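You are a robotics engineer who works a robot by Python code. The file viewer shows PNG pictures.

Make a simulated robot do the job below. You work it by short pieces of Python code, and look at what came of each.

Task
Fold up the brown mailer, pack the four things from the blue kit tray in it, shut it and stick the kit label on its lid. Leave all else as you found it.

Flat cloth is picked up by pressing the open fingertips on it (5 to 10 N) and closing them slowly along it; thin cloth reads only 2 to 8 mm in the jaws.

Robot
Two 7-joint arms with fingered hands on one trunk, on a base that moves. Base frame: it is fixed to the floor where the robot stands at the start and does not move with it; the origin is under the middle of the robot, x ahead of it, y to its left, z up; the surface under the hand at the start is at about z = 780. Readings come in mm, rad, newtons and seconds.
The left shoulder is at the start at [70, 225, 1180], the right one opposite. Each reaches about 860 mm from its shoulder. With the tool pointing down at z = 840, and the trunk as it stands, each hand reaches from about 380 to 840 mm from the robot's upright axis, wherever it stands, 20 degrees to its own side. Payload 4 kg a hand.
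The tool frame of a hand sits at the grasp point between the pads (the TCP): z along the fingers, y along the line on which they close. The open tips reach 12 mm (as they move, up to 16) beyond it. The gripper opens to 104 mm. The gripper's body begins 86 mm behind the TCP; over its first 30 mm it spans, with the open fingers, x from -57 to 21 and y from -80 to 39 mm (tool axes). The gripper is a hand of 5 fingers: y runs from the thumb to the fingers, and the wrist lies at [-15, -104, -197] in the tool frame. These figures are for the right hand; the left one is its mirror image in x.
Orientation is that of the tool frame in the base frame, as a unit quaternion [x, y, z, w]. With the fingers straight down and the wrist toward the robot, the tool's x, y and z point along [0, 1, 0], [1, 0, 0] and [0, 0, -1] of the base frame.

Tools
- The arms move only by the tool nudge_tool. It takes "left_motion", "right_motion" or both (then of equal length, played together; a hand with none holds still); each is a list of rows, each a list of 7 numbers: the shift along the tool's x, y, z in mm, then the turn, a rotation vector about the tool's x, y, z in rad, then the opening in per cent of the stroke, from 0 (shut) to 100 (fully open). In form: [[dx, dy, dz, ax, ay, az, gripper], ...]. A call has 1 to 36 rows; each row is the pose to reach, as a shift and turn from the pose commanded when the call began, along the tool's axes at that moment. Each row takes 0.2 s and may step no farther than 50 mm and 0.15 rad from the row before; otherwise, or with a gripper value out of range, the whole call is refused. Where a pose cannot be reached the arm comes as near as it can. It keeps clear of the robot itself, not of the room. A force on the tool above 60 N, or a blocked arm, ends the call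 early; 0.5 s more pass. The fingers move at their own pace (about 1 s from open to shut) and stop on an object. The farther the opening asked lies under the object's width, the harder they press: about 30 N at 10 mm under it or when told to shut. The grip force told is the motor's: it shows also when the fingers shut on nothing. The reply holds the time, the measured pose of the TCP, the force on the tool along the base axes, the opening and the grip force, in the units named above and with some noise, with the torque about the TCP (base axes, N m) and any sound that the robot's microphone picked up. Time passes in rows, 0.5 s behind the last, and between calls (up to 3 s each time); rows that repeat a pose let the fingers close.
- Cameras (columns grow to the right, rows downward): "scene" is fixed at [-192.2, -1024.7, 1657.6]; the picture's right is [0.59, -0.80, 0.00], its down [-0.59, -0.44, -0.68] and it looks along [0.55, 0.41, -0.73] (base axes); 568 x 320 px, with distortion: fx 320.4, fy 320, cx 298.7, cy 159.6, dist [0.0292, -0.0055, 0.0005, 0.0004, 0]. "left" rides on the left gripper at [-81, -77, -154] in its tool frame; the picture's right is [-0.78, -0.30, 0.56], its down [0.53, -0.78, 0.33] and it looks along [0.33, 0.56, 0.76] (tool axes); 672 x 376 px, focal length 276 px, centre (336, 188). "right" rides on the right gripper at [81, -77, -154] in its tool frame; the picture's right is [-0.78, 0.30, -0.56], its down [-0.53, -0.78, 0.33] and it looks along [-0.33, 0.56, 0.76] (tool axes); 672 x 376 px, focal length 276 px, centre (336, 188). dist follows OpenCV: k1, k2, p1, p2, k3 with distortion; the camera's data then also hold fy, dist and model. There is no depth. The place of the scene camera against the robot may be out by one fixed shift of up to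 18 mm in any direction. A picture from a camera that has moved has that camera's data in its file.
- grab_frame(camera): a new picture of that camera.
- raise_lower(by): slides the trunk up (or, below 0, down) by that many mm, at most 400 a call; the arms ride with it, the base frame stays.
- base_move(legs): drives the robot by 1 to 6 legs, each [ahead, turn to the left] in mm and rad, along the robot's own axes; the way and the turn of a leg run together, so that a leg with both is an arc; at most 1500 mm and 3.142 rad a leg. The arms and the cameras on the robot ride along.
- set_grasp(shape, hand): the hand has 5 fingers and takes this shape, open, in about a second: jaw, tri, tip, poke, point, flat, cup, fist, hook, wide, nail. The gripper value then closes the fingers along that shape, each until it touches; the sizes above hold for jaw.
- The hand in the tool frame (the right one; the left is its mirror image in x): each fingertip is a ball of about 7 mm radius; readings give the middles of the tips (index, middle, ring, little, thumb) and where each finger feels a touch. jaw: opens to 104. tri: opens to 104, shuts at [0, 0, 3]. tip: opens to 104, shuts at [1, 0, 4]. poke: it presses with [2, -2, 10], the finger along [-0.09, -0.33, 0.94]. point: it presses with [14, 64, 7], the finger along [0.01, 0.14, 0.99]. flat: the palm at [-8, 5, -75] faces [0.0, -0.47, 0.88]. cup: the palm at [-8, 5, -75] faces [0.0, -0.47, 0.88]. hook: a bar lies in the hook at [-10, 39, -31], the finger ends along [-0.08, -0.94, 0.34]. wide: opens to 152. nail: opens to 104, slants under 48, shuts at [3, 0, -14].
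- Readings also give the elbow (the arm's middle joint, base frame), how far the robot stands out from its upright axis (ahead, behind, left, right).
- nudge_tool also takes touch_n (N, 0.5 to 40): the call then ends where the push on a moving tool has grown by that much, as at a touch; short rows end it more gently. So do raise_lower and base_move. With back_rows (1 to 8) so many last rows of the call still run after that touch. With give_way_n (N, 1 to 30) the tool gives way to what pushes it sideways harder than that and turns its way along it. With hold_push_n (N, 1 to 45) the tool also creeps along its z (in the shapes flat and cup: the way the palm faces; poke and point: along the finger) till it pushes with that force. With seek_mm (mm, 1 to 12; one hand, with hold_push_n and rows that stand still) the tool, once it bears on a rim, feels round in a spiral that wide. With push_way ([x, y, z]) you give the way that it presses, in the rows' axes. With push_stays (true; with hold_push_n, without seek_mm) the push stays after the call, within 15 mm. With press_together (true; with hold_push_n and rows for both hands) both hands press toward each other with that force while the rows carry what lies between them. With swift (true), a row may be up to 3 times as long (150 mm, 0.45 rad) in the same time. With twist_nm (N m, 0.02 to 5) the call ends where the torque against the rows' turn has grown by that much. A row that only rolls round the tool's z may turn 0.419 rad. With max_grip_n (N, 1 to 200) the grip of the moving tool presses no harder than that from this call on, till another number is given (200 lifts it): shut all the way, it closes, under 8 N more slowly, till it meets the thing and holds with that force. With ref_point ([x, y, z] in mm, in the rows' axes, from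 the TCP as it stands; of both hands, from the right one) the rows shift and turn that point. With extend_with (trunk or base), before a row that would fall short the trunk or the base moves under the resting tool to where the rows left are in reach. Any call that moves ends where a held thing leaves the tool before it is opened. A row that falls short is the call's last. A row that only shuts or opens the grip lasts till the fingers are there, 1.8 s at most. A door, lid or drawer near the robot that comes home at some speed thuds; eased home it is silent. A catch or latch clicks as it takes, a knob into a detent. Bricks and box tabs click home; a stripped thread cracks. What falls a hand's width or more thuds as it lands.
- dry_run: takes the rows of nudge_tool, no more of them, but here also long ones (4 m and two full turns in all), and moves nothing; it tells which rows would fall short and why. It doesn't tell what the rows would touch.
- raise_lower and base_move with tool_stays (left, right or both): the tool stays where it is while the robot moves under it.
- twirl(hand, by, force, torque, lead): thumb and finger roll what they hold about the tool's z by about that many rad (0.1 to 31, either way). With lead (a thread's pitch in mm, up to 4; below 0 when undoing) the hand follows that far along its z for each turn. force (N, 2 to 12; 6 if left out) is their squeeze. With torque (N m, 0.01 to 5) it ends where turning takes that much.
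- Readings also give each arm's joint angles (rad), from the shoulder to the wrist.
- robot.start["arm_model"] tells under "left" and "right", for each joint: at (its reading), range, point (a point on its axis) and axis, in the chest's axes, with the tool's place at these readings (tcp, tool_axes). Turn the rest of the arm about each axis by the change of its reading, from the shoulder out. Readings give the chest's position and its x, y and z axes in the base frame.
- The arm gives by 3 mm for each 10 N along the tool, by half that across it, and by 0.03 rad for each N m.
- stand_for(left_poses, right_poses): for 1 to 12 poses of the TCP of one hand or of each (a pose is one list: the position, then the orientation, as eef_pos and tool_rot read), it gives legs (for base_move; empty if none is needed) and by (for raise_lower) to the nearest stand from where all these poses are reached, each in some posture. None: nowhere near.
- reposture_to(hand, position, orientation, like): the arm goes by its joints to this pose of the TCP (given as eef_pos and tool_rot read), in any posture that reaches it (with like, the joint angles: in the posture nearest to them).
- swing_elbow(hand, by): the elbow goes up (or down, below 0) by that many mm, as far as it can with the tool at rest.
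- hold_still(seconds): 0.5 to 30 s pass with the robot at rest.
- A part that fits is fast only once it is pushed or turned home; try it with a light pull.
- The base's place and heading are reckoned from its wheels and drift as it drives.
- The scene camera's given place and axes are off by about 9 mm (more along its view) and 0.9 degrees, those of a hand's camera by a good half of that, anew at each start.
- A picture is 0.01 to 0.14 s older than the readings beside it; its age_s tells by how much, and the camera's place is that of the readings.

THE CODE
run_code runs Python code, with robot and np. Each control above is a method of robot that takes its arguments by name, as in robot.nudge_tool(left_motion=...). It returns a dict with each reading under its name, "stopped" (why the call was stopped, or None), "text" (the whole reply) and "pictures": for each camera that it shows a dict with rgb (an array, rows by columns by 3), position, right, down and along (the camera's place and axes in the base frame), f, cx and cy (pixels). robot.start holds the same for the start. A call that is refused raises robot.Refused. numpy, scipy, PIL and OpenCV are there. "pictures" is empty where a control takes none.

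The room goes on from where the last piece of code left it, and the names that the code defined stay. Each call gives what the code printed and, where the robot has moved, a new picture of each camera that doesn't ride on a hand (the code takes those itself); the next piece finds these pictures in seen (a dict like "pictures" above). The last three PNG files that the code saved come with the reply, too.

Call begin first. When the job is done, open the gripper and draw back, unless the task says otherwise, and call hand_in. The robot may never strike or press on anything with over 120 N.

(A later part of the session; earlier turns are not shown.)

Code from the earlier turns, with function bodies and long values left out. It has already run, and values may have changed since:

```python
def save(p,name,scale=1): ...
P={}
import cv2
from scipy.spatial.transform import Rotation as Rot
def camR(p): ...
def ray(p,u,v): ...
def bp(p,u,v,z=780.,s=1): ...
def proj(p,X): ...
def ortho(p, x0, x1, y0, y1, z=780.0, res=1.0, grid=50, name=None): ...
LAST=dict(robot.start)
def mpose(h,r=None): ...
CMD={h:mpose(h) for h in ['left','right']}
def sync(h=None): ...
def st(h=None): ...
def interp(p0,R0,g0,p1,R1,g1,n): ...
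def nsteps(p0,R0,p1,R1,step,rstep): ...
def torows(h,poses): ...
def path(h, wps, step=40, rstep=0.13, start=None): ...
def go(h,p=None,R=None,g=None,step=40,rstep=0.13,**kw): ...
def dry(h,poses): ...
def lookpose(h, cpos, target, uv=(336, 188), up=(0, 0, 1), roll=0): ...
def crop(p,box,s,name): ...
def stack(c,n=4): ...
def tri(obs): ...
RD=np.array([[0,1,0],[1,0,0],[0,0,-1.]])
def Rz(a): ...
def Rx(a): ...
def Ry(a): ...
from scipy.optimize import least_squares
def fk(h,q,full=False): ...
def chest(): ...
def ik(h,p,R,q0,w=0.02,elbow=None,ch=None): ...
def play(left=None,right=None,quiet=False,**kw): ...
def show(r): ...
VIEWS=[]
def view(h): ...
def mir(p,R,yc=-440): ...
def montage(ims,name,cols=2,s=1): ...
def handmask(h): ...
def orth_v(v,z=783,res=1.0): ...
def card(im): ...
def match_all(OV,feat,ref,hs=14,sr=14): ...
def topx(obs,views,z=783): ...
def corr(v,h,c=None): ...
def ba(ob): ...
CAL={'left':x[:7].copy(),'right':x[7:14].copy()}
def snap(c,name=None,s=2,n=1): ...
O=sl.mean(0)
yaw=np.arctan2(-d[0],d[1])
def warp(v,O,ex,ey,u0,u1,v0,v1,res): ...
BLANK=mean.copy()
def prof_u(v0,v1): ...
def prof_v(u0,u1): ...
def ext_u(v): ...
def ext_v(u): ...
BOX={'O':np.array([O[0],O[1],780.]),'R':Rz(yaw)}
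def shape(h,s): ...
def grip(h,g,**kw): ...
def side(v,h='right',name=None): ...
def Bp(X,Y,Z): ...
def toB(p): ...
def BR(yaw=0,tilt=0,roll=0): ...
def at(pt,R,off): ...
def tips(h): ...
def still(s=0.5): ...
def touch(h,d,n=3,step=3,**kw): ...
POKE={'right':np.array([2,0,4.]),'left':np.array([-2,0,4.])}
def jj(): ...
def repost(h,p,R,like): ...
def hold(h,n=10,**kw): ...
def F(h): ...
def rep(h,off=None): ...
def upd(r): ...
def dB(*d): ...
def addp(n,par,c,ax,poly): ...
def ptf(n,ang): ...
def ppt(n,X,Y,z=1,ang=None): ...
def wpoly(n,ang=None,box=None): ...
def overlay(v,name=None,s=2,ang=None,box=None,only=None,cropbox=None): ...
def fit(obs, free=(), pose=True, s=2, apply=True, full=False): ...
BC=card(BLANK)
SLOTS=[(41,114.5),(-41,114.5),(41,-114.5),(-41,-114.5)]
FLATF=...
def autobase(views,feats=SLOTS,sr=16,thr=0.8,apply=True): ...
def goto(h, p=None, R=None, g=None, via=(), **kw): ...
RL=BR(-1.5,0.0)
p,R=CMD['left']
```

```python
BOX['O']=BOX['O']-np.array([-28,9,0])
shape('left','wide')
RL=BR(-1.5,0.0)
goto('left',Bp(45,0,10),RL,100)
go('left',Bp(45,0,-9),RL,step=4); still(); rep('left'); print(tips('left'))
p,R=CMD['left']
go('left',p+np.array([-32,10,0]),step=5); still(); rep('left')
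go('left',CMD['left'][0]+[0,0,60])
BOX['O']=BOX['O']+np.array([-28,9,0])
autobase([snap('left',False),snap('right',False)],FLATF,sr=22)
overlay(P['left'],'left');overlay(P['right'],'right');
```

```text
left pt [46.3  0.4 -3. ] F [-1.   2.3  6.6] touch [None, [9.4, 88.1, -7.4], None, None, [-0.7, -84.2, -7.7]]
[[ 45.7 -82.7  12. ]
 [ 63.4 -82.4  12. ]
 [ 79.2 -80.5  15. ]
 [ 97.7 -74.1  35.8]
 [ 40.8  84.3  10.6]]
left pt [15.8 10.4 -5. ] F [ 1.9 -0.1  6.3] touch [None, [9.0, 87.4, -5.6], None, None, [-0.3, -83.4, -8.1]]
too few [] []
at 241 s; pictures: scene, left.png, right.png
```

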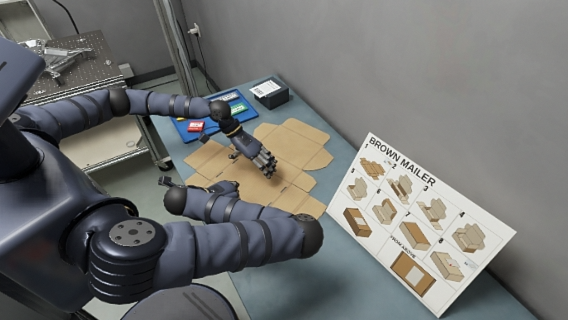

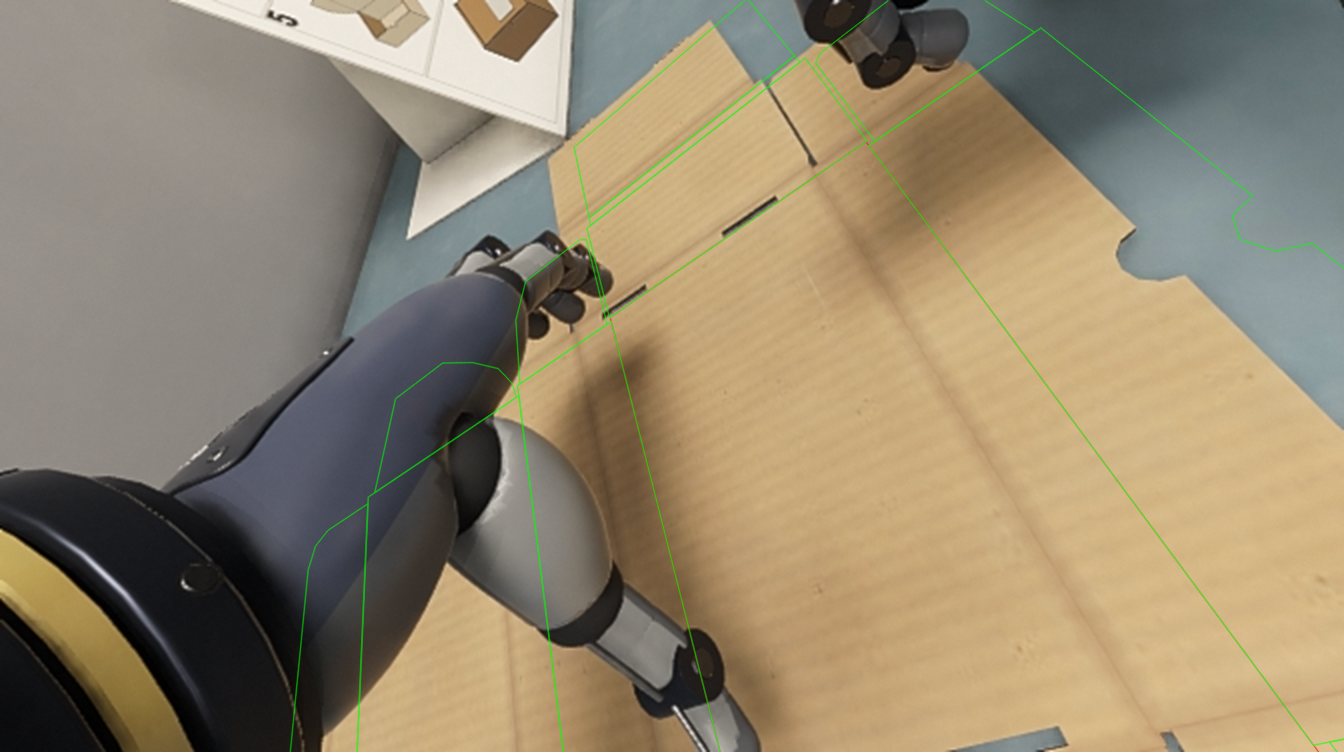

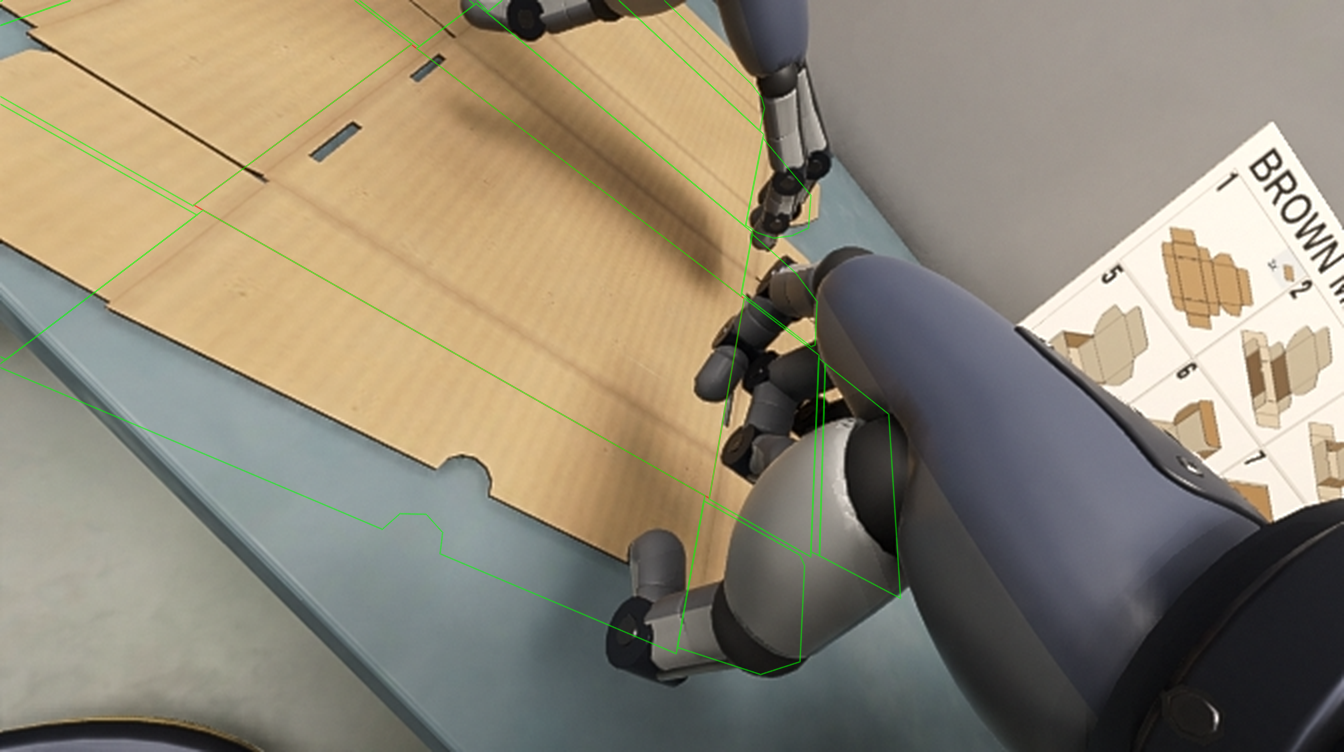

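```python
BOX['O']=BOX['O']-np.array([-28,9,0])
go('left',CMD['left'][0]+[0,0,20])
shape('left','flat')
FL={'left':np.array([11,106,-19.]),'right':np.array([-11,106,-19.])}
RL=BR(-1.4,-0.35)
goto('left',at(Bp(60,-15,30),RL,FL['left']),RL,100)
go('left',at(Bp(60,-15,3),RL,FL['left']),RL,step=4); still(); rep('left',FL['left']); print(tips('left'))
p,R=CMD['left']
go('left',p+np.array([-32,10,0]),step=5); still(); rep('left',FL['left'])
go('left',CMD['left'][0]+[0,0,70])
BOX['O']=BOX['O']+np.array([-28,9,0])
autobase([snap('left',False),snap('right',False)],FLATF,sr=22)
overlay(P['left'],'left');overlay(P['right'],'right');
```

```text
left pt [ 58.3 -13.8   5.6] F [-0.3  1.8  4.4] touch [[-12.0, 94.7, -20.4], [10.6, 106.5, -16.2], [33.8, 97.4, -19.0], None, None]
[[ 33.3  -7.    8.1]
 [ 58.6 -15.    8.3]
 [ 78.8  -0.9   8.4]
 [ 96.2  28.6  10.6]
 [ -2.7  33.5  13.7]]
left pt [27.6 -4.6  6.3] F [ 1.7 -0.8  5.2] touch [[-12.5, 94.3, -20.5], [10.3, 105.3, -15.2], [32.1, 95.7, -19.0], None, None]
n 9 shift [13.  -4.8] deg -0.37 res [0.3 1.1 1.9 5.3 4.3 3.2 2.6 2.8 2.8]
O [ 261.6 -457.5  780. ] yaw -0.53
at 251 s; pictures: scene, left.png, right.png
```

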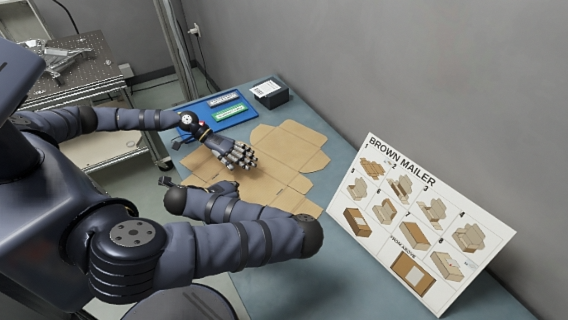

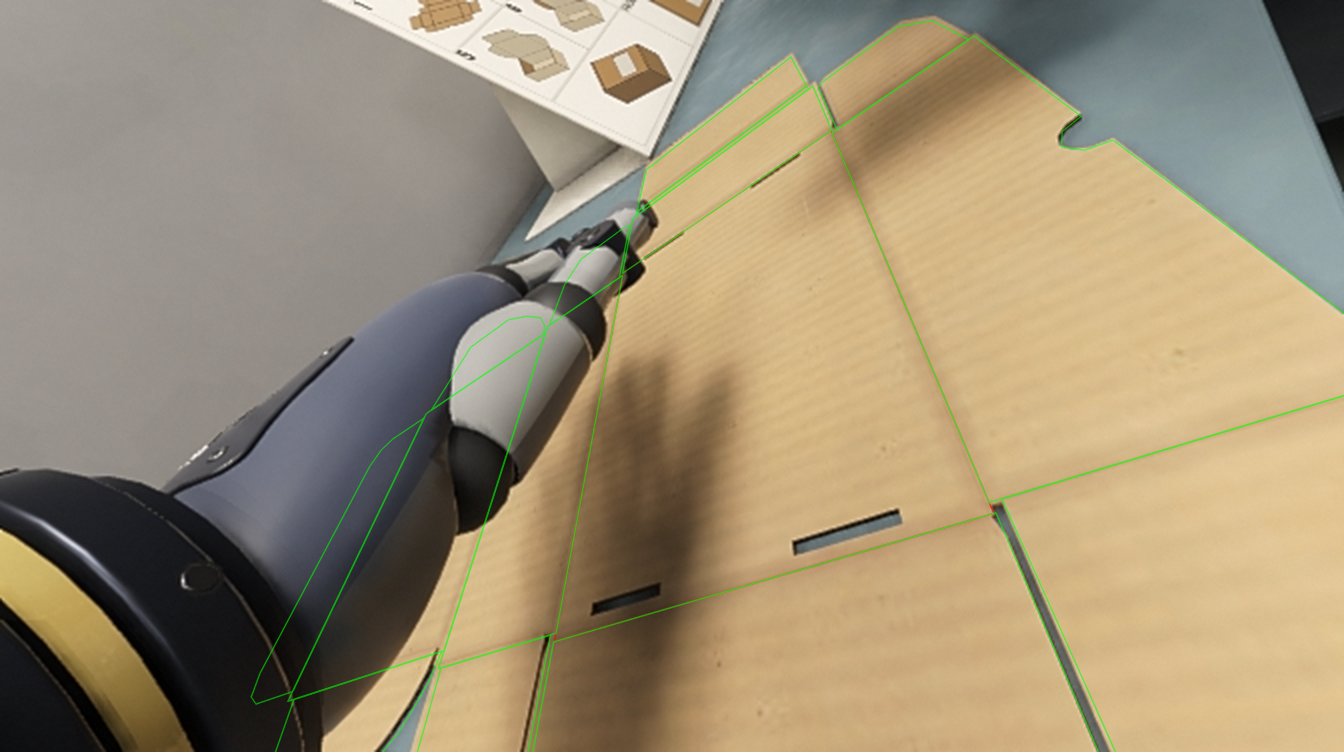

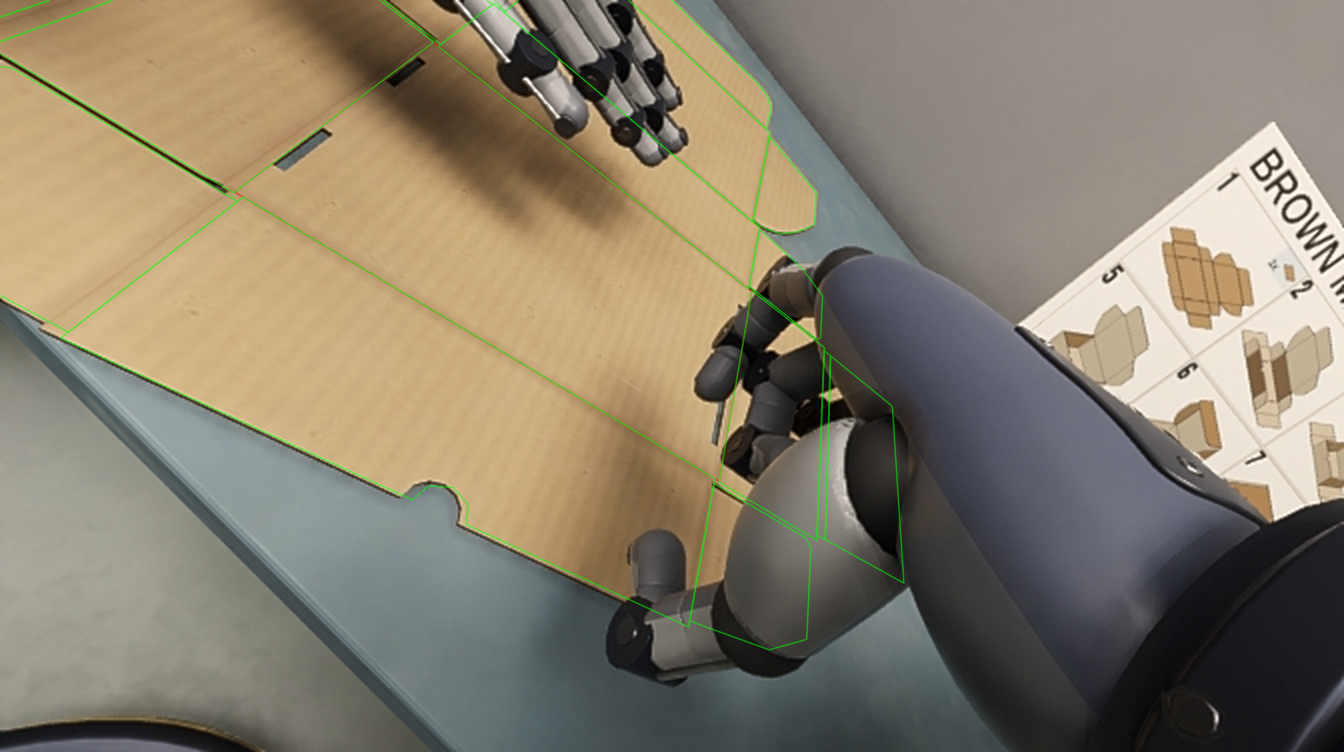

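```python
go('left',CMD['left'][0]+[0,60,100]); shape('left','jaw')
PARK={'left':(np.array([230,-170,1080.]),Rz(-0.5)@RD),'right':(np.array([180,-690,1100.]),Rz(0.5)@RD)}
goto('left',*PARK['left'])
go('right',CMD['right'][0]+[0,0,100]); shape('right','jaw')
V1=VIEWS; VIEWS=[]
poses=[([170,-480,850],RD),([270,-470,900],Rz(0.6)@RD),([260,-500,960],Rz(1.2)@RD@Rx(0.1)),([240,-500,860],Rz(1.3)@RD@Rx(-0.2)),([330,-470,950],Rz(0.3)@RD@Rx(0.5)@Ry(0.2))]
for h in ['right','left']:
    for p,R in poses:
        p=np.array(p,float)
        if h=='left': p,R=mir(p,R,-455)
        r=go(h,p,R)
        if r['bad']: break
        still(); view(h)
    goto(h,*PARK[h])
jj()
def tmatch(v,feats,sr=10,thr=0.85):
    out=[]
    im,m,dist=warp(v,Bp(0,0,2),-BOX['R'][:,1],BOX['R'][:,0],-300,300,-170,400,0.5); c=card(im)
    for X,Y in feats:
        u=int(round((300-Y)*2)); w=int(round((400-X)*2)); hu,hv=(14,42) if (X,Y) in SLOTS else (24,24); s2=sr*2
        if u-hu-s2<0 or w-hv-s2<0 or u+hu+s2>=c.shape[1] or w+hv+s2>=c.shape[0]: continue
        res=cv2.matchTemplate(c[w-hv-s2:w+hv+s2+1,u-hu-s2:u+hu+s2+1],BC[w-hv:w+hv+1,u-hu:u+hu+1],cv2.TM_CCOEFF_NORMED)
        j,i=np.unravel_index(res.argmax(),res.shape); uu=u+i-s2; ww=w+j-s2
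        if res.max()<thr or not m[ww-hv:ww+hv,uu-hu:uu+hu].all() or min(i,j)==0 or max(i,j)==2*s2: continue
        out.append((np.array([X,Y,2.]),proj(v,Bp(400-ww/2,300-uu/2,2))[0]))
    return out
for v in VIEWS:
    w=corr(v,v['hand']); M=tmatch(w,FLATF)
    d=np.array([toB(bp(w,*uv,z=782))-X for X,uv in M])
    print(v['hand'],len(M),d.mean(0),d.std(0))
```

```text
>> right hand out of reach, approached as far as the arm can: row 3 (row 3: joint 4, 6 at its end (1 is at the shoulder); short by 22.0 mm and 0.0 rad)
STOPPED None
left [1.497, 1.354, -1.183, 2.159, 1.52, -1.232, 0.356] elbow [-65.2, 105.7, 1187.9]
right [1.716, 1.358, -1.321, 2.276, 1.59, -1.258, 0.445] elbow [-97.7, -981.5, 1206.4]
right 4 [-2.4  2.  -0. ] [0.5 0.6 0. ]
right 8 [-0.9  2.4 -0. ] [0.5 0.3 0. ]
right 12 [-0.8  0.9 -0. ] [0.7 1.1 0. ]
right 5 [-2.1  4.1 -0. ] [0.7 2.1 0. ]
right 10 [-0.2  1.6 -0. ] [1.  1.3 0. ]
left 4 [-2.5  2.6 -0. ] [1.1 0.4 0. ]
left 11 [-1.6 -0.6 -0. ] [0.8 0.9 0. ]
left 13 [-1.8  0.7 -0. ] [0.5 0.7 0. ]
left 7 [-0.  -0.4 -0. ] [0.9 1.8 0. ]
left 12 [-2.3  1.  -0. ] [0.8 0.6 0. ]
at 291 s; pictures: scene
```

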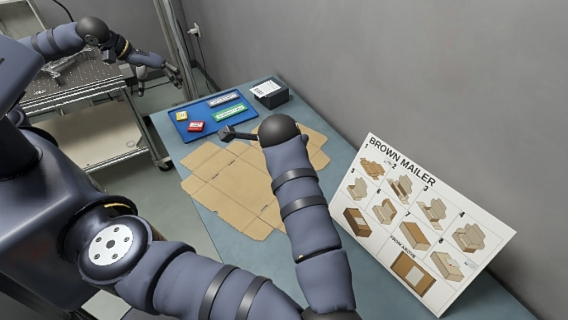

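```python
B2={'O':BOX['O'].copy(),'R':BOX['R'].copy()}; B1={'O':np.array([O[0],O[1],780.]),'R':Rz(yaw)}
data=[]
for k,(vs,b) in enumerate(((V1,B1),(VIEWS,B2))):
    BOX.update(b)
    for v in vs: data.append((k,v,tmatch(corr(v,v['hand']),FLATF)))
def f(x):
    cal={'left':x[:7],'right':x[7:14]}; dv=x[21:].reshape(-1,6); r=[]
    for i,(k,v,M) in enumerate(data):
        b=(B1,B2)[k]; d=x[14+3*k:17+3*k]; w=corr(v,v['hand'],cal[v['hand']]+np.r_[dv[i],0])
        if not M: continue
        X=np.array([m[0] for m in M])@(b['R']@Rz(d[2]/100)).T+b['O']+[d[0],d[1],x[20]]
        r+=list(((proj(w,X)-np.array([m[1] for m in M]))/0.5).ravel())
    pri=np.array([5,5,5,.01,.01,.01,.002])
    return np.r_[r,x[:7]/pri,x[7:14]/pri,(dv/np.array([.6,.6,.6,.002,.002,.002])).ravel(),x[20]/1]
so=least_squares(f,np.r_[CAL['left'],CAL['right'],np.zeros(7+6*len(data))],loss='soft_l1',x_scale='jac'); xx=so.x
print(xx[:7].round(4).tolist(),xx[7:14].round(4).tolist(),xx[14:21])
print((xx[21:].reshape(-1,6)*[1,1,1,1e3,1e3,1e3]).std(0))
CAL={'left':xx[:7].copy(),'right':xx[7:14].copy()}
BOX['O']=B2['O']+[xx[17],xx[18],0]; BOX['R']=B2['R']@Rz(xx[19]/100); print(BOX)
```

```text
[1.831, 1.8763, -5.4835, -0.0003, 0.0119, 0.0017, -0.0] [1.6952, 2.8202, 7.6368, -0.0102, -0.0043, -0.0031, 0.0013] [ 0.4 -0.4  0.  -1.5  1.  -0.3 -0.3]
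[0.3 0.4 0.4 1.1 1.3 0.8]
{'O': array([ 260.1, -456.5,  780. ]), 'R': array([[ 1.,  0.,  0.],
       [-0.,  1.,  0.],
       [ 0.,  0.,  1.]])}
at 291 s; pictures: none, as the robot has not moved
```

```python
shape('left','flat'); shape('right','poke')
PN={'right':np.array([5,4.5,11.]),'left':np.array([-5,4.5,11.])}
RR=BR(np.pi,0.6)
wps=[(Bp(-100,-150,220),BR(1.2,0.4),None),(Bp(-150,-60,150),BR(2.2,0.6),None),(at(Bp(-163,-25,60),RR,PN['right']),RR,None)]
pp=path('right',wps); print(len(pp),dry('right',pp[:36])[:300])
q,e,er,pts=ik('right',at(Bp(-163,-25,0),RR,PN['right']),RR,[1.3,0.9,-1.4,2.1,1.1,-1.5,-1.6]); print(q.round(2).tolist(),e,er,pts)
```

```text
23 every row is in reach
right fingertips at the last pose, as now bent (base frame): [[91.0, -477.0, 843.0], [73.0, -465.0, 887.0], [70.0, -449.0, 897.0], [69.0, -436.0, 901.0], [70.0, -485.0, 882.0]]
[1.02, 0.37, -1.65, 2.07, 1.03, -1.57, -1.43] 9.363003564000502e-05 6.455791609825481e-07 [[-171.8 -590.6 1187.7]
 [-173.6 -660.6 1187.7]
 [ -95.8 -698.6 1139.6]
 [  91.3 -768.9 1022.3]
 [  95.6 -668.3 1011.9]
 [  69.3 -459.1 1013.4]
 [  66.8 -459.1  958.5]]
at 293 s; pictures: scene
```

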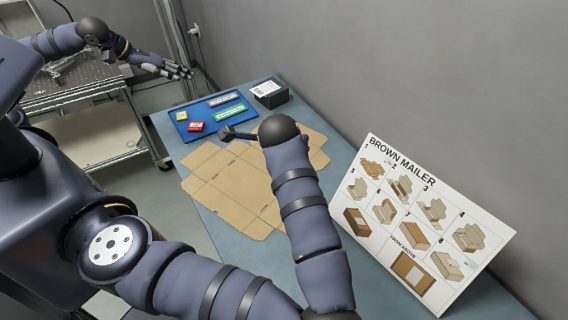

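```python
play(right=pp); st('right'); jj()
RL=BR(-1.5,-0.35)
goto('left',at(Bp(30,-35,25),RL,FL['left']),RL,100,via=[(at(Bp(30,-35,120),RL,FL['left']),RL,100)])
go('left',at(Bp(30,-35,-3),RL,FL['left']),RL,step=5); still(); rep('left',FL['left'])
goto('right',at(Bp(-163,-25,8),RR,PN['right']),RR)
touch('right',[0,0,-14],n=2,step=1.5); still(); rep('right',PN['right']); print(tips('right'))
v=snap('left');snap('right');
```

```text
right p [  94.9 -475.3  851.2] err [ 0.5 -0.8 -0.4] rerr 0.004 F [0.4, -0.3, -0.7] op 0.1 gf 0.0
left [1.489, 1.356, -1.187, 2.161, 1.513, -1.222, 0.354] elbow [-66.9, 106.3, 1191.2]
right [1.415, 0.321, -1.857, 2.155, 1.306, -1.367, -1.278] elbow [137.2, -755.6, 1136.7]
left pt [ 27.7 -34.5   6. ] F [-1.7  1.9  8.1] touch [[-11.6, 95.1, -20.7], [10.6, 105.7, -17.4], [33.0, 97.5, -19.7], None, None]
>> stopped in row 8 (right hand): the force on the tool changed by as much as was asked; the commanded pose now lies on the row's line, as far along as the tool got
STOPPED stopped in row 8 (right hand): the force on the tool changed by as much as was asked; the commanded pose now lies on the row's line, as far along as the tool got
right pt [-164.3  -24.3   -1.6] F [-0.2 -0.   0.6] touch None
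[[-164.7  -22.7    9.5]
 [-190.   -10.8   51.4]
 [-191.2    5.9   59.1]
 [-193.7   17.8   65.5]
 [-187.1  -24.4   46. ]]
at 308 s; pictures: scene, left.png, right.png
```

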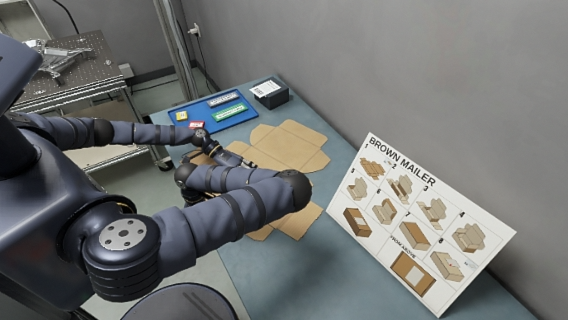

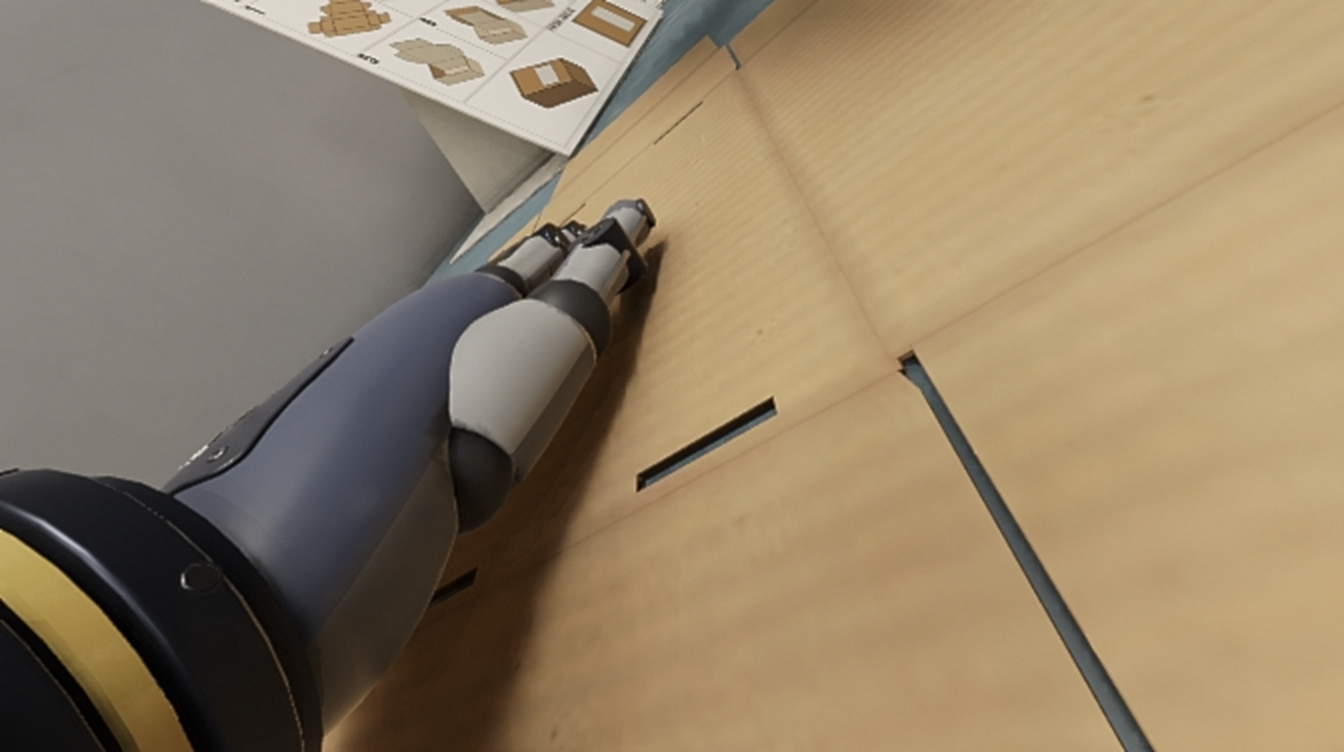

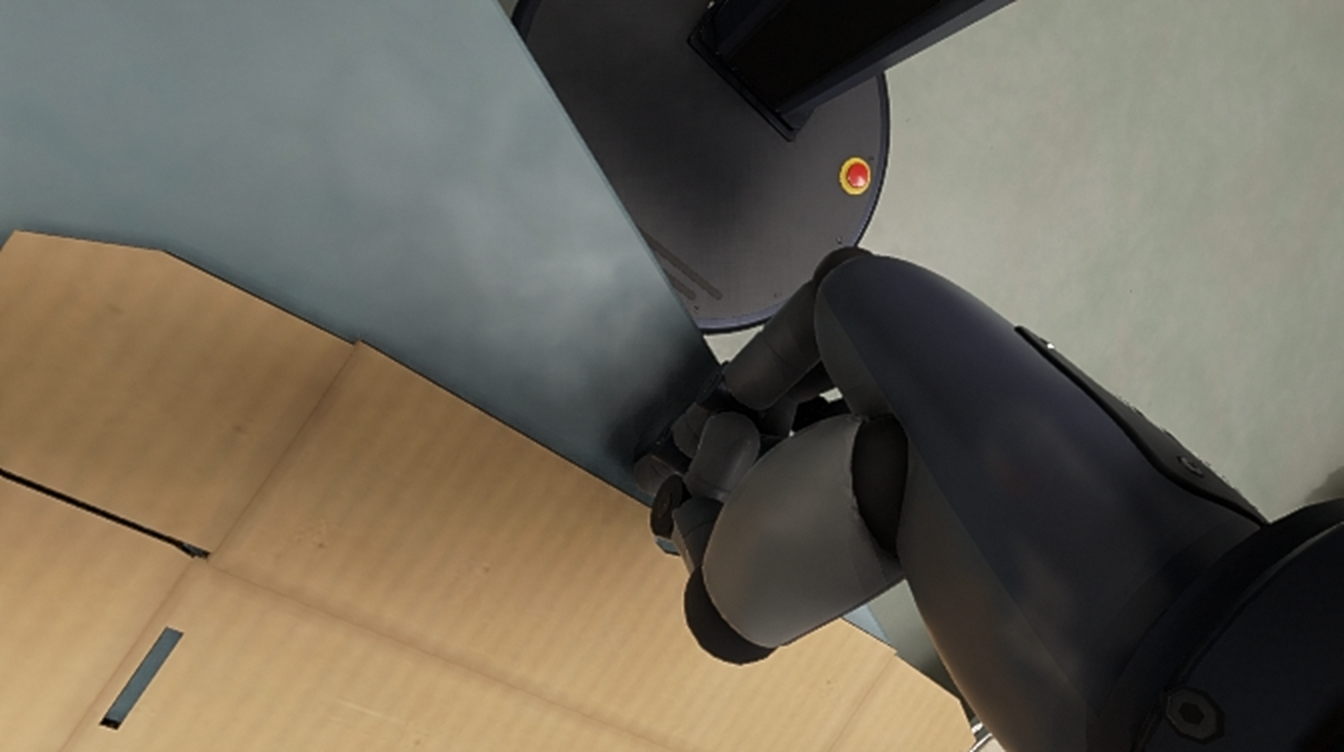

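```python
go('left',CMD['left'][0]+[0,0,-5],step=3); still(); rep('left',FL['left'])
go('right',CMD['right'][0]+[0,0,-2.0]); still(); rep('right',PN['right'])
ims=[]
for d in [6,3,3,3,3,3]:
    go('right',CMD['right'][0]+dB(d,0,0),step=1.5); still(); rep('right',PN['right']); print('   tip',tips('right')[0],'left F',F('left'))
    ims.append(snap('right',False)['rgb'][140:300,200:380])
montage(ims,'m1.png',cols=3,s=2.6)
```

```text
WARN left off by [-0.3 -2.4  9.8]
left pt [ 28.4 -34.1   7. ] F [-0.4  0.8  5.8] touch [[-12.2, 93.7, -20.3], [10.6, 105.4, -14.6], None, None, None]
right pt [-164.4  -24.7   -2.2] F [-0.2  0.3  3. ] touch [[5.1, 1.0, 10.0], None, None, None, None]
right pt [-159.1  -25.8   -0.5] F [-2.5 -0.1  7.8] touch [[4.8, 3.2, 10.9], None, None, None, None]
   tip [-159.7  -22.7    9.2] left F [0.4 0.4 6. ]
right pt [-157.   -25.1   -1.7] F [-2.1 -0.3  9.2] touch [[4.9, 3.2, 9.8], None, None, None, None]
   tip [-157.7  -22.2    8. ] left F [-0.1 -0.1  5.7]
right pt [-155.   -25.2    0.4] F [-2.8 -0.1  9. ] touch [[5.3, 3.2, 10.8], None, None, None, None]
   tip [-156.5  -23.     8.5] left F [-0.3 -0.8  5.8]
right pt [-153.   -26.7    0.3] F [-5.9 -0.8  9.5] touch [[2.2, 3.1, 8.9], None, None, None, None]
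   tip [-154.   -23.8    9. ] left F [ 0.5 -0.2  6.3]
right pt [-150.   -25.7    0.3] F [-6.6 -0.2 11. ] touch [[2.7, 2.9, 9.7], None, None, None, None]
   tip [-151.   -22.8    9. ] left F [1.  0.3 6.2]
right pt [-147.9  -24.3   -0.3] F [-8.1 -1.2 12.1] touch [[1.7, 3.0, 8.8], None, None, None, None]
   tip [-148.8  -21.3    8.4] left F [1.9 0.8 5.7]
at 320 s; pictures: scene, m1.png
```

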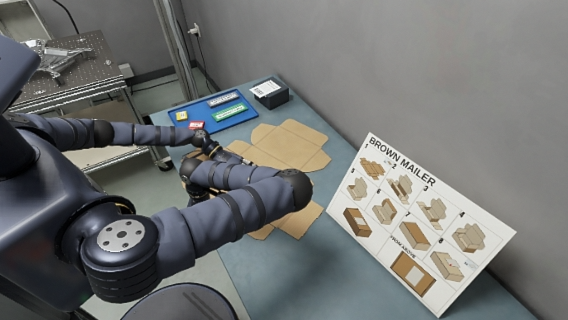

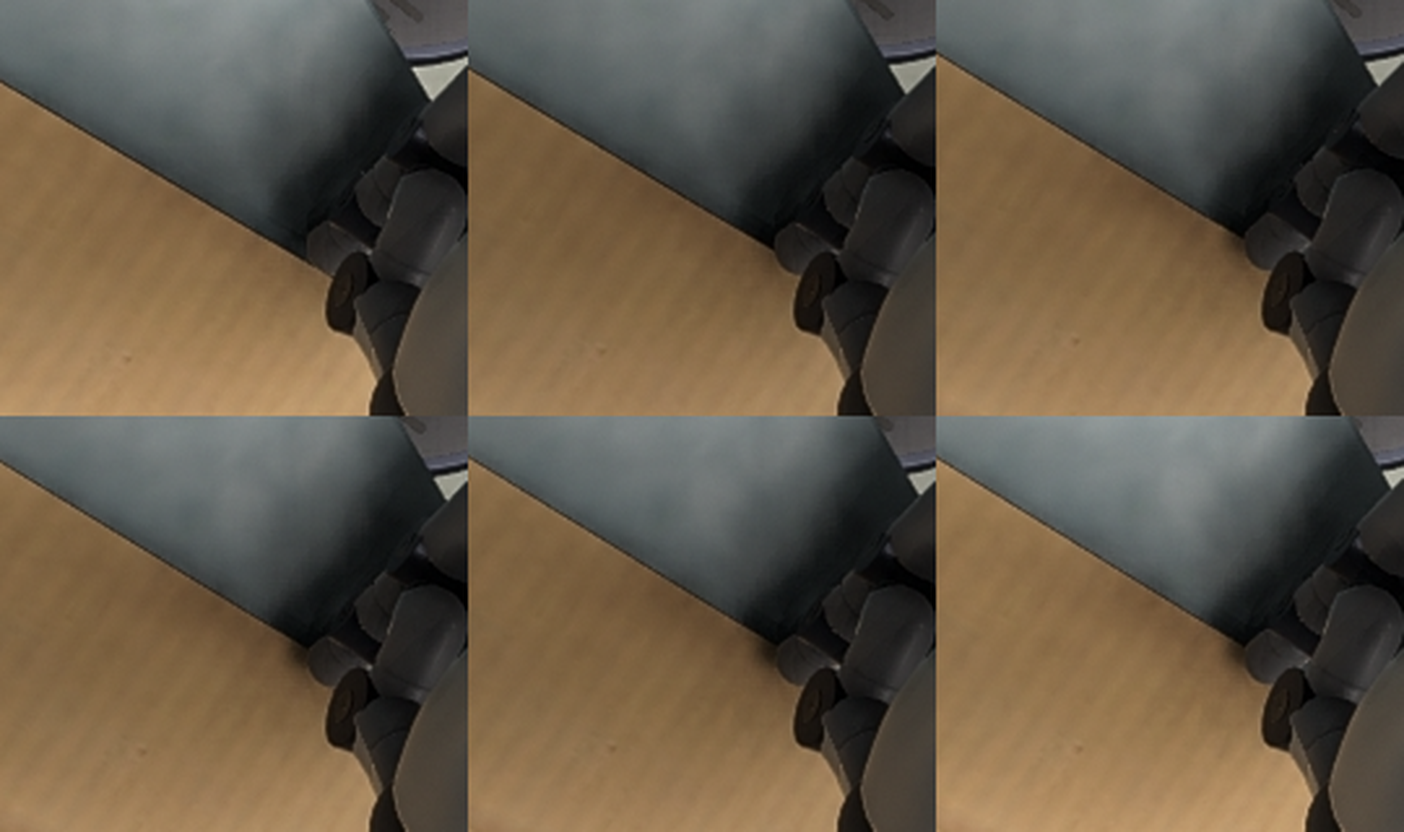

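```python
sync('left')
hold('left',25); rep('left',FL['left'])
go('right',CMD['right'][0]+dB(3,0,1.5),step=1.5); still(); rep('right',PN['right']); print('left F',F('left'))
ims=[]
for d in [(1.5,2),(1,2),(1,3),(1,4),(1.5,5)]:
    go('right',CMD['right'][0]+dB(d[0],0,d[1]),step=1.5); still(); rep('right',PN['right']); print('   tip',tips('right')[0],'left F',F('left'))
    ims.append(snap('right',False)['rgb'][140:300,200:380])
montage(ims,'m1.png',cols=3,s=2.6); snap('left');
```

```text
left pt [ 31.2 -34.2   5.2] F [ 0.6  0.5 16.1] touch [[-12.0, 95.8, -22.7], [11.5, 106.3, -17.2], [33.0, 96.9, -22.0], [55.5, 74.1, -32.5], [-32.4, 32.3, -55.2]]
WARN right off by [-7.  -0.3  2. ]
right pt [-147.5  -24.8   -0.2] F [-11.1   0.7   5.3] touch [[0.2, 2.0, 10.0], None, None, None, None]
left F [ 1.  -1.1 25.4]
WARN right off by [-7.4  1.   1.3]
right pt [-145.9  -23.2    1.4] F [-10.    1.7  -0. ] touch [[3.7, 2.2, 10.1], None, None, None, None]
   tip [-146.7  -21.7   10.5] left F [ 1.8 -0.6 24.4]
right pt [-138.3  -25.9    2.1] F [-0.1  0.1  0.2] touch None
   tip [-137.2  -24.    14. ] left F [ 2.9 -0.9 25.4]
right pt [-136.7  -25.     5.5] F [ 0.1  0.  -0.5] touch None
   tip [-137.3  -21.7   13.9] left F [ 2.4  0.3 25.3]
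right pt [-135.3  -24.5    9.7] F [0.5 0.1 0.1] touch None
   tip [-135.9  -21.2   18.1] left F [ 3.4 -0.4 25.7]
right pt [-133.8  -24.9   13.7] F [ 0.3  0.3 -0.1] touch None
   tip [-134.4  -21.6   22.1] left F [ 3.6 -0.5 25.4]
at 332 s; pictures: scene, m1.png, left.png
```

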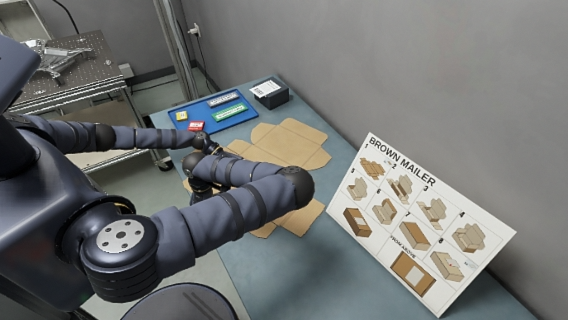

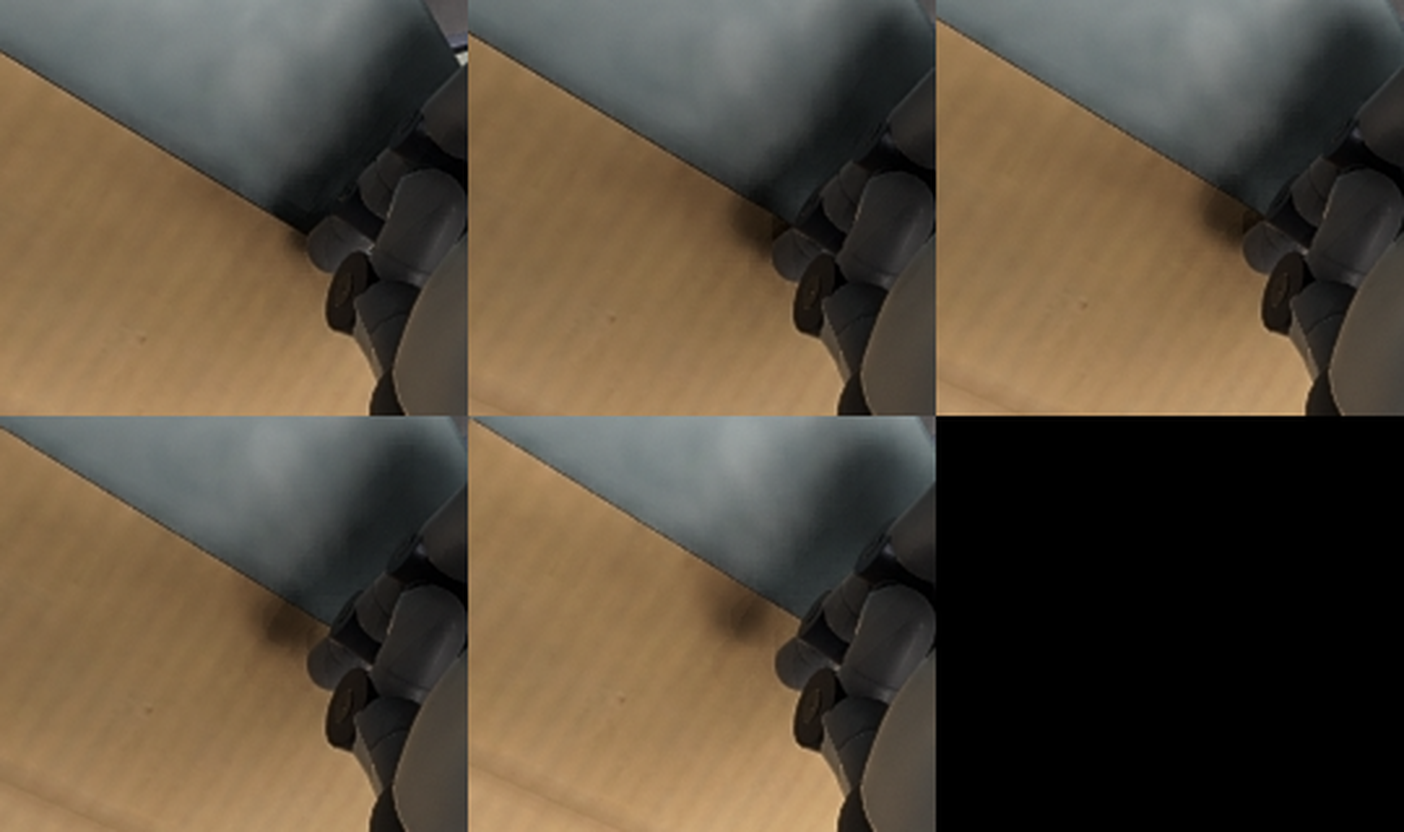

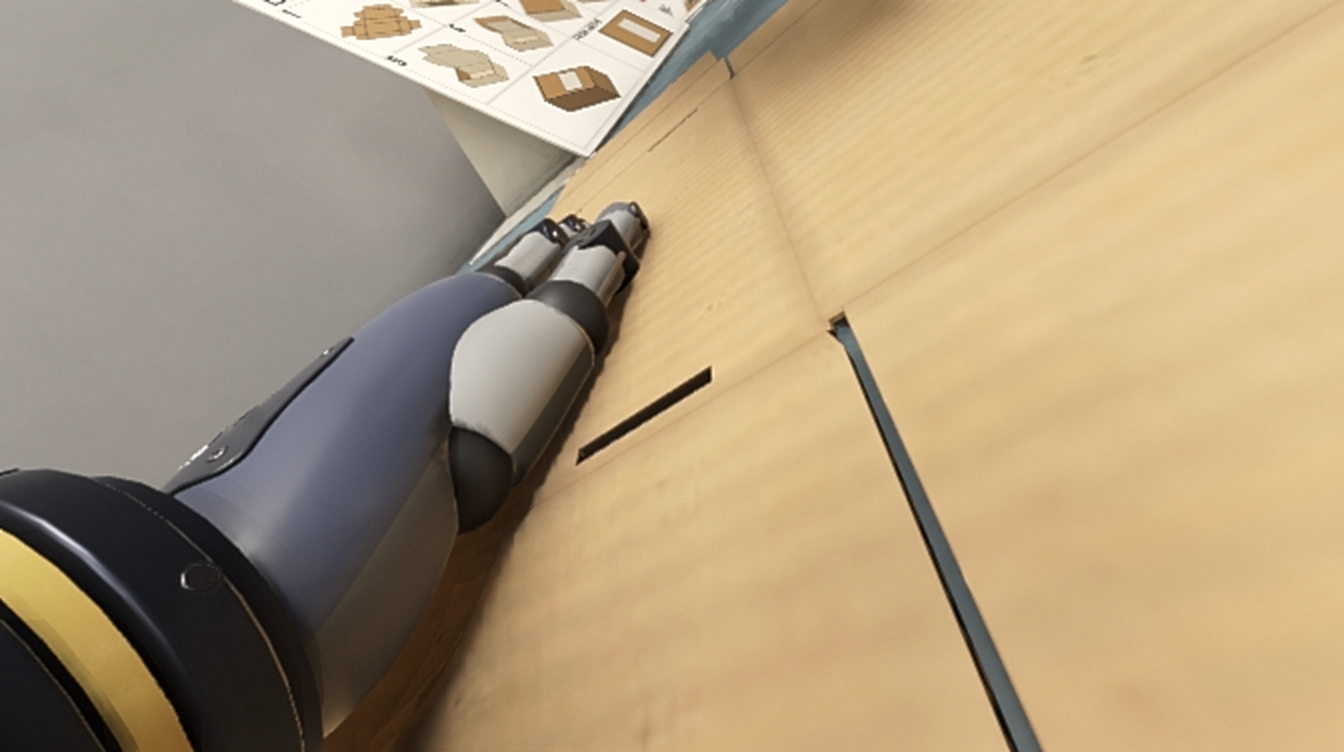

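```python
goto('right',at(Bp(-190,-70,110),RR,PN['right']),RR,via=[(CMD['right'][0]+[0,0,25],None,None)])
autobase([snap('right',False),snap('left',False)],FLATF,sr=20)
sync('left'); p,R=CMD['left']
go('left',p+[0,0,8],step=4); still(); rep('left',FL['left'])
go('left',CMD['left'][0]+[0,0,25]); still(); sync('left'); rep('left',FL['left'])
RL=BR(-1.4,-0.33)
goto('left',at(Bp(70,-15,20),RL,FL['left']),RL,100)
go('left',at(Bp(70,-15,-3),RL,FL['left']),RL,step=4); still(); rep('left',FL['left'])
for i in range(2):
    go('left',CMD['left'][0]+np.array([-25,2,0]),step=2.5); still(); rep('left',FL['left'])
    BOX['O']=BOX['O']+np.array([-17,2,0])
    autobase([snap('left',False),snap('right',False)],FLATF,sr=20)
overlay(P['left'],'left');overlay(P['right'],'right');
```

```text
n 5 shift [11.2  0.1] deg 0.90 res [0.5 1.1 0.9 0.4 1.9]
O [ 271.3 -456.6  780. ] yaw 0.20
left pt [ 21.9 -33.5   7.3] F [ 4.  -1.7 18.2] touch [[-11.8, 93.7, -19.0], [10.5, 102.7, -15.0], [32.2, 94.9, -18.2], None, None]
WARN left off by [ -4.4   1.7 -16. ]
left pt [ 17.9 -36.5  16.4] F [ 0.6 -0.3  3.4] touch [None, [9.8, 96.9, -8.0], None, None, None]
left pt [ 70.  -14.2   5.3] F [-0.2  0.9  8.2] touch [[-11.9, 95.4, -21.0], [10.6, 105.8, -17.4], [33.3, 97.3, -19.5], None, None]
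WARN left off by [ 5.2 -1.1  8.5]
left pt [ 51.  -12.4   7.6] F [ 4.6 -0.1 11. ] touch [[-13.2, 94.0, -19.0], [10.2, 105.2, -14.7], [33.3, 95.8, -18.8], None, None]
n 6 shift [8.9 0.7] deg -0.61 res [6.9 2.1 0.4 1.9 0.4 0.6]
O [ 263.2 -453.8  780. ] yaw -0.41
left pt [ 31.2 -12.1   5.6] F [ 3.7  0.  10.5] touch [[-11.5, 93.4, -19.0], [10.3, 104.8, -14.3], [33.4, 95.3, -19.3], None, None]
n 7 shift [ 7.4 -0.9] deg -0.37 res [11.   3.1  0.3  2.7  0.2  1.6  0.2]
O [ 253.6 -452.8  780. ] yaw -0.77
at 345 s; pictures: scene, left.png, right.png
```

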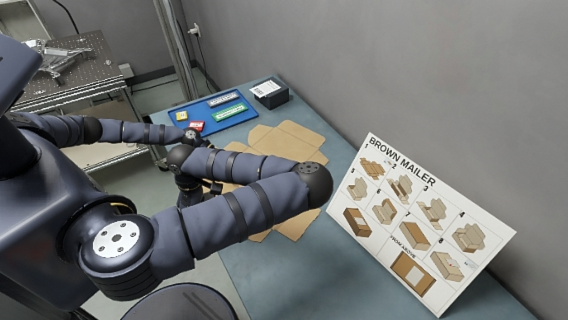

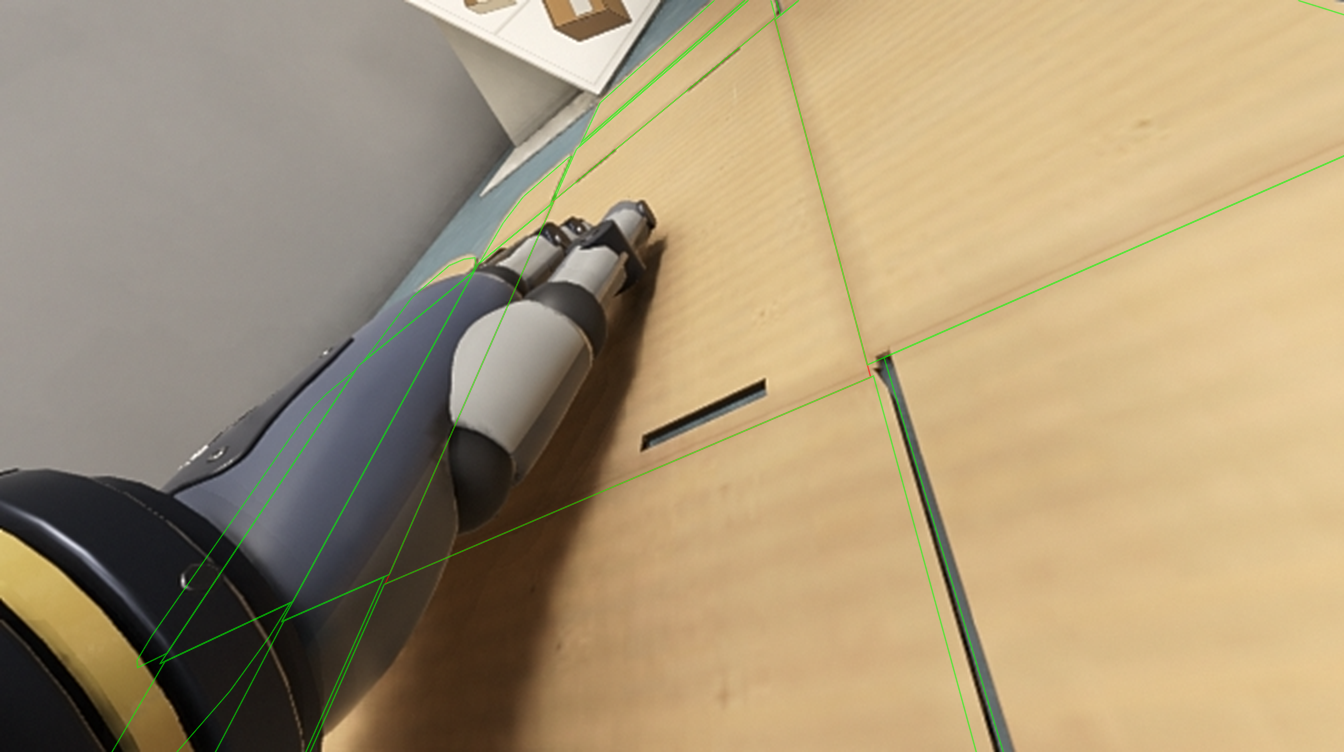

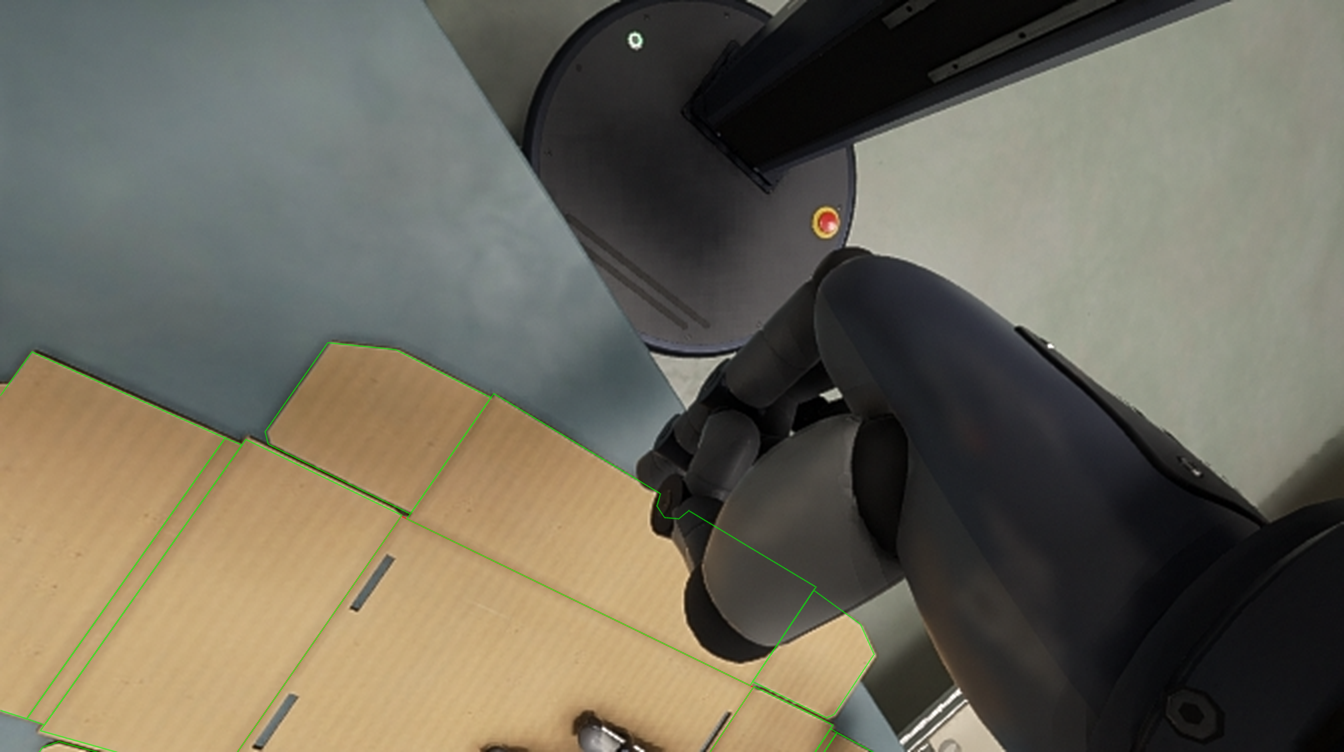

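```python
for i in range(3):
    go('left',CMD['left'][0]+np.array([-30,0,0]),step=5); still(); rep('left',FL['left'])
    BOX['O']=BOX['O']+np.array([-13,0,0])
    autobase([snap('right',False)],FLATF,sr=20)
v=P['right']
e1=bp(v,430,3,s=2);e2=bp(v,680,405,s=2); print(e1,e2)
overlay(snap('left',False),'left');overlay(P['right'],'right');
```

```text
WARN left off by [ 4.9 -1.1  7.4]
left pt [ 13.6 -13.9   6.6] F [ 4.  -0.1 10.1] touch [[-11.6, 93.9, -20.0], [11.6, 105.4, -15.9], [33.2, 95.9, -18.6], None, None]
n 5 shift [4.1 1.2] deg -0.15 res [0.2 0.3 0.1 1.1 0.4]
O [ 244.7 -451.7  780. ] yaw -0.92
WARN left off by [ 4.3 -0.4  6.6]
left pt [ -8.3 -14.6   5.8] F [ 3.7  0.3 10.7] touch [[-11.8, 93.4, -18.9], [10.8, 104.8, -16.2], [32.6, 96.4, -18.8], None, None]
n 6 shift [5.  1.1] deg -0.08 res [0.1 0.2 0.4 0.9 0.8 0.3]
O [ 236.8 -450.7  780. ] yaw -1.00
WARN left off by [ 3.3 -0.3  7. ]
left pt [-30.9 -15.7   6.2] F [ 4.  -0.1 10.4] touch [[-11.0, 93.7, -19.2], [11.0, 105.2, -16.2], None, None, None]
n 6 shift [3.1 0.7] deg -0.29 res [0.1 0.1 0.2 0.9 0.4 0.2]
O [ 227. -450.  780.] yaw -1.29
[ -34.1 -683.5  780. ] [  52.8 -480.5  780. ]
at 352 s; pictures: scene, left.png, right.png
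```

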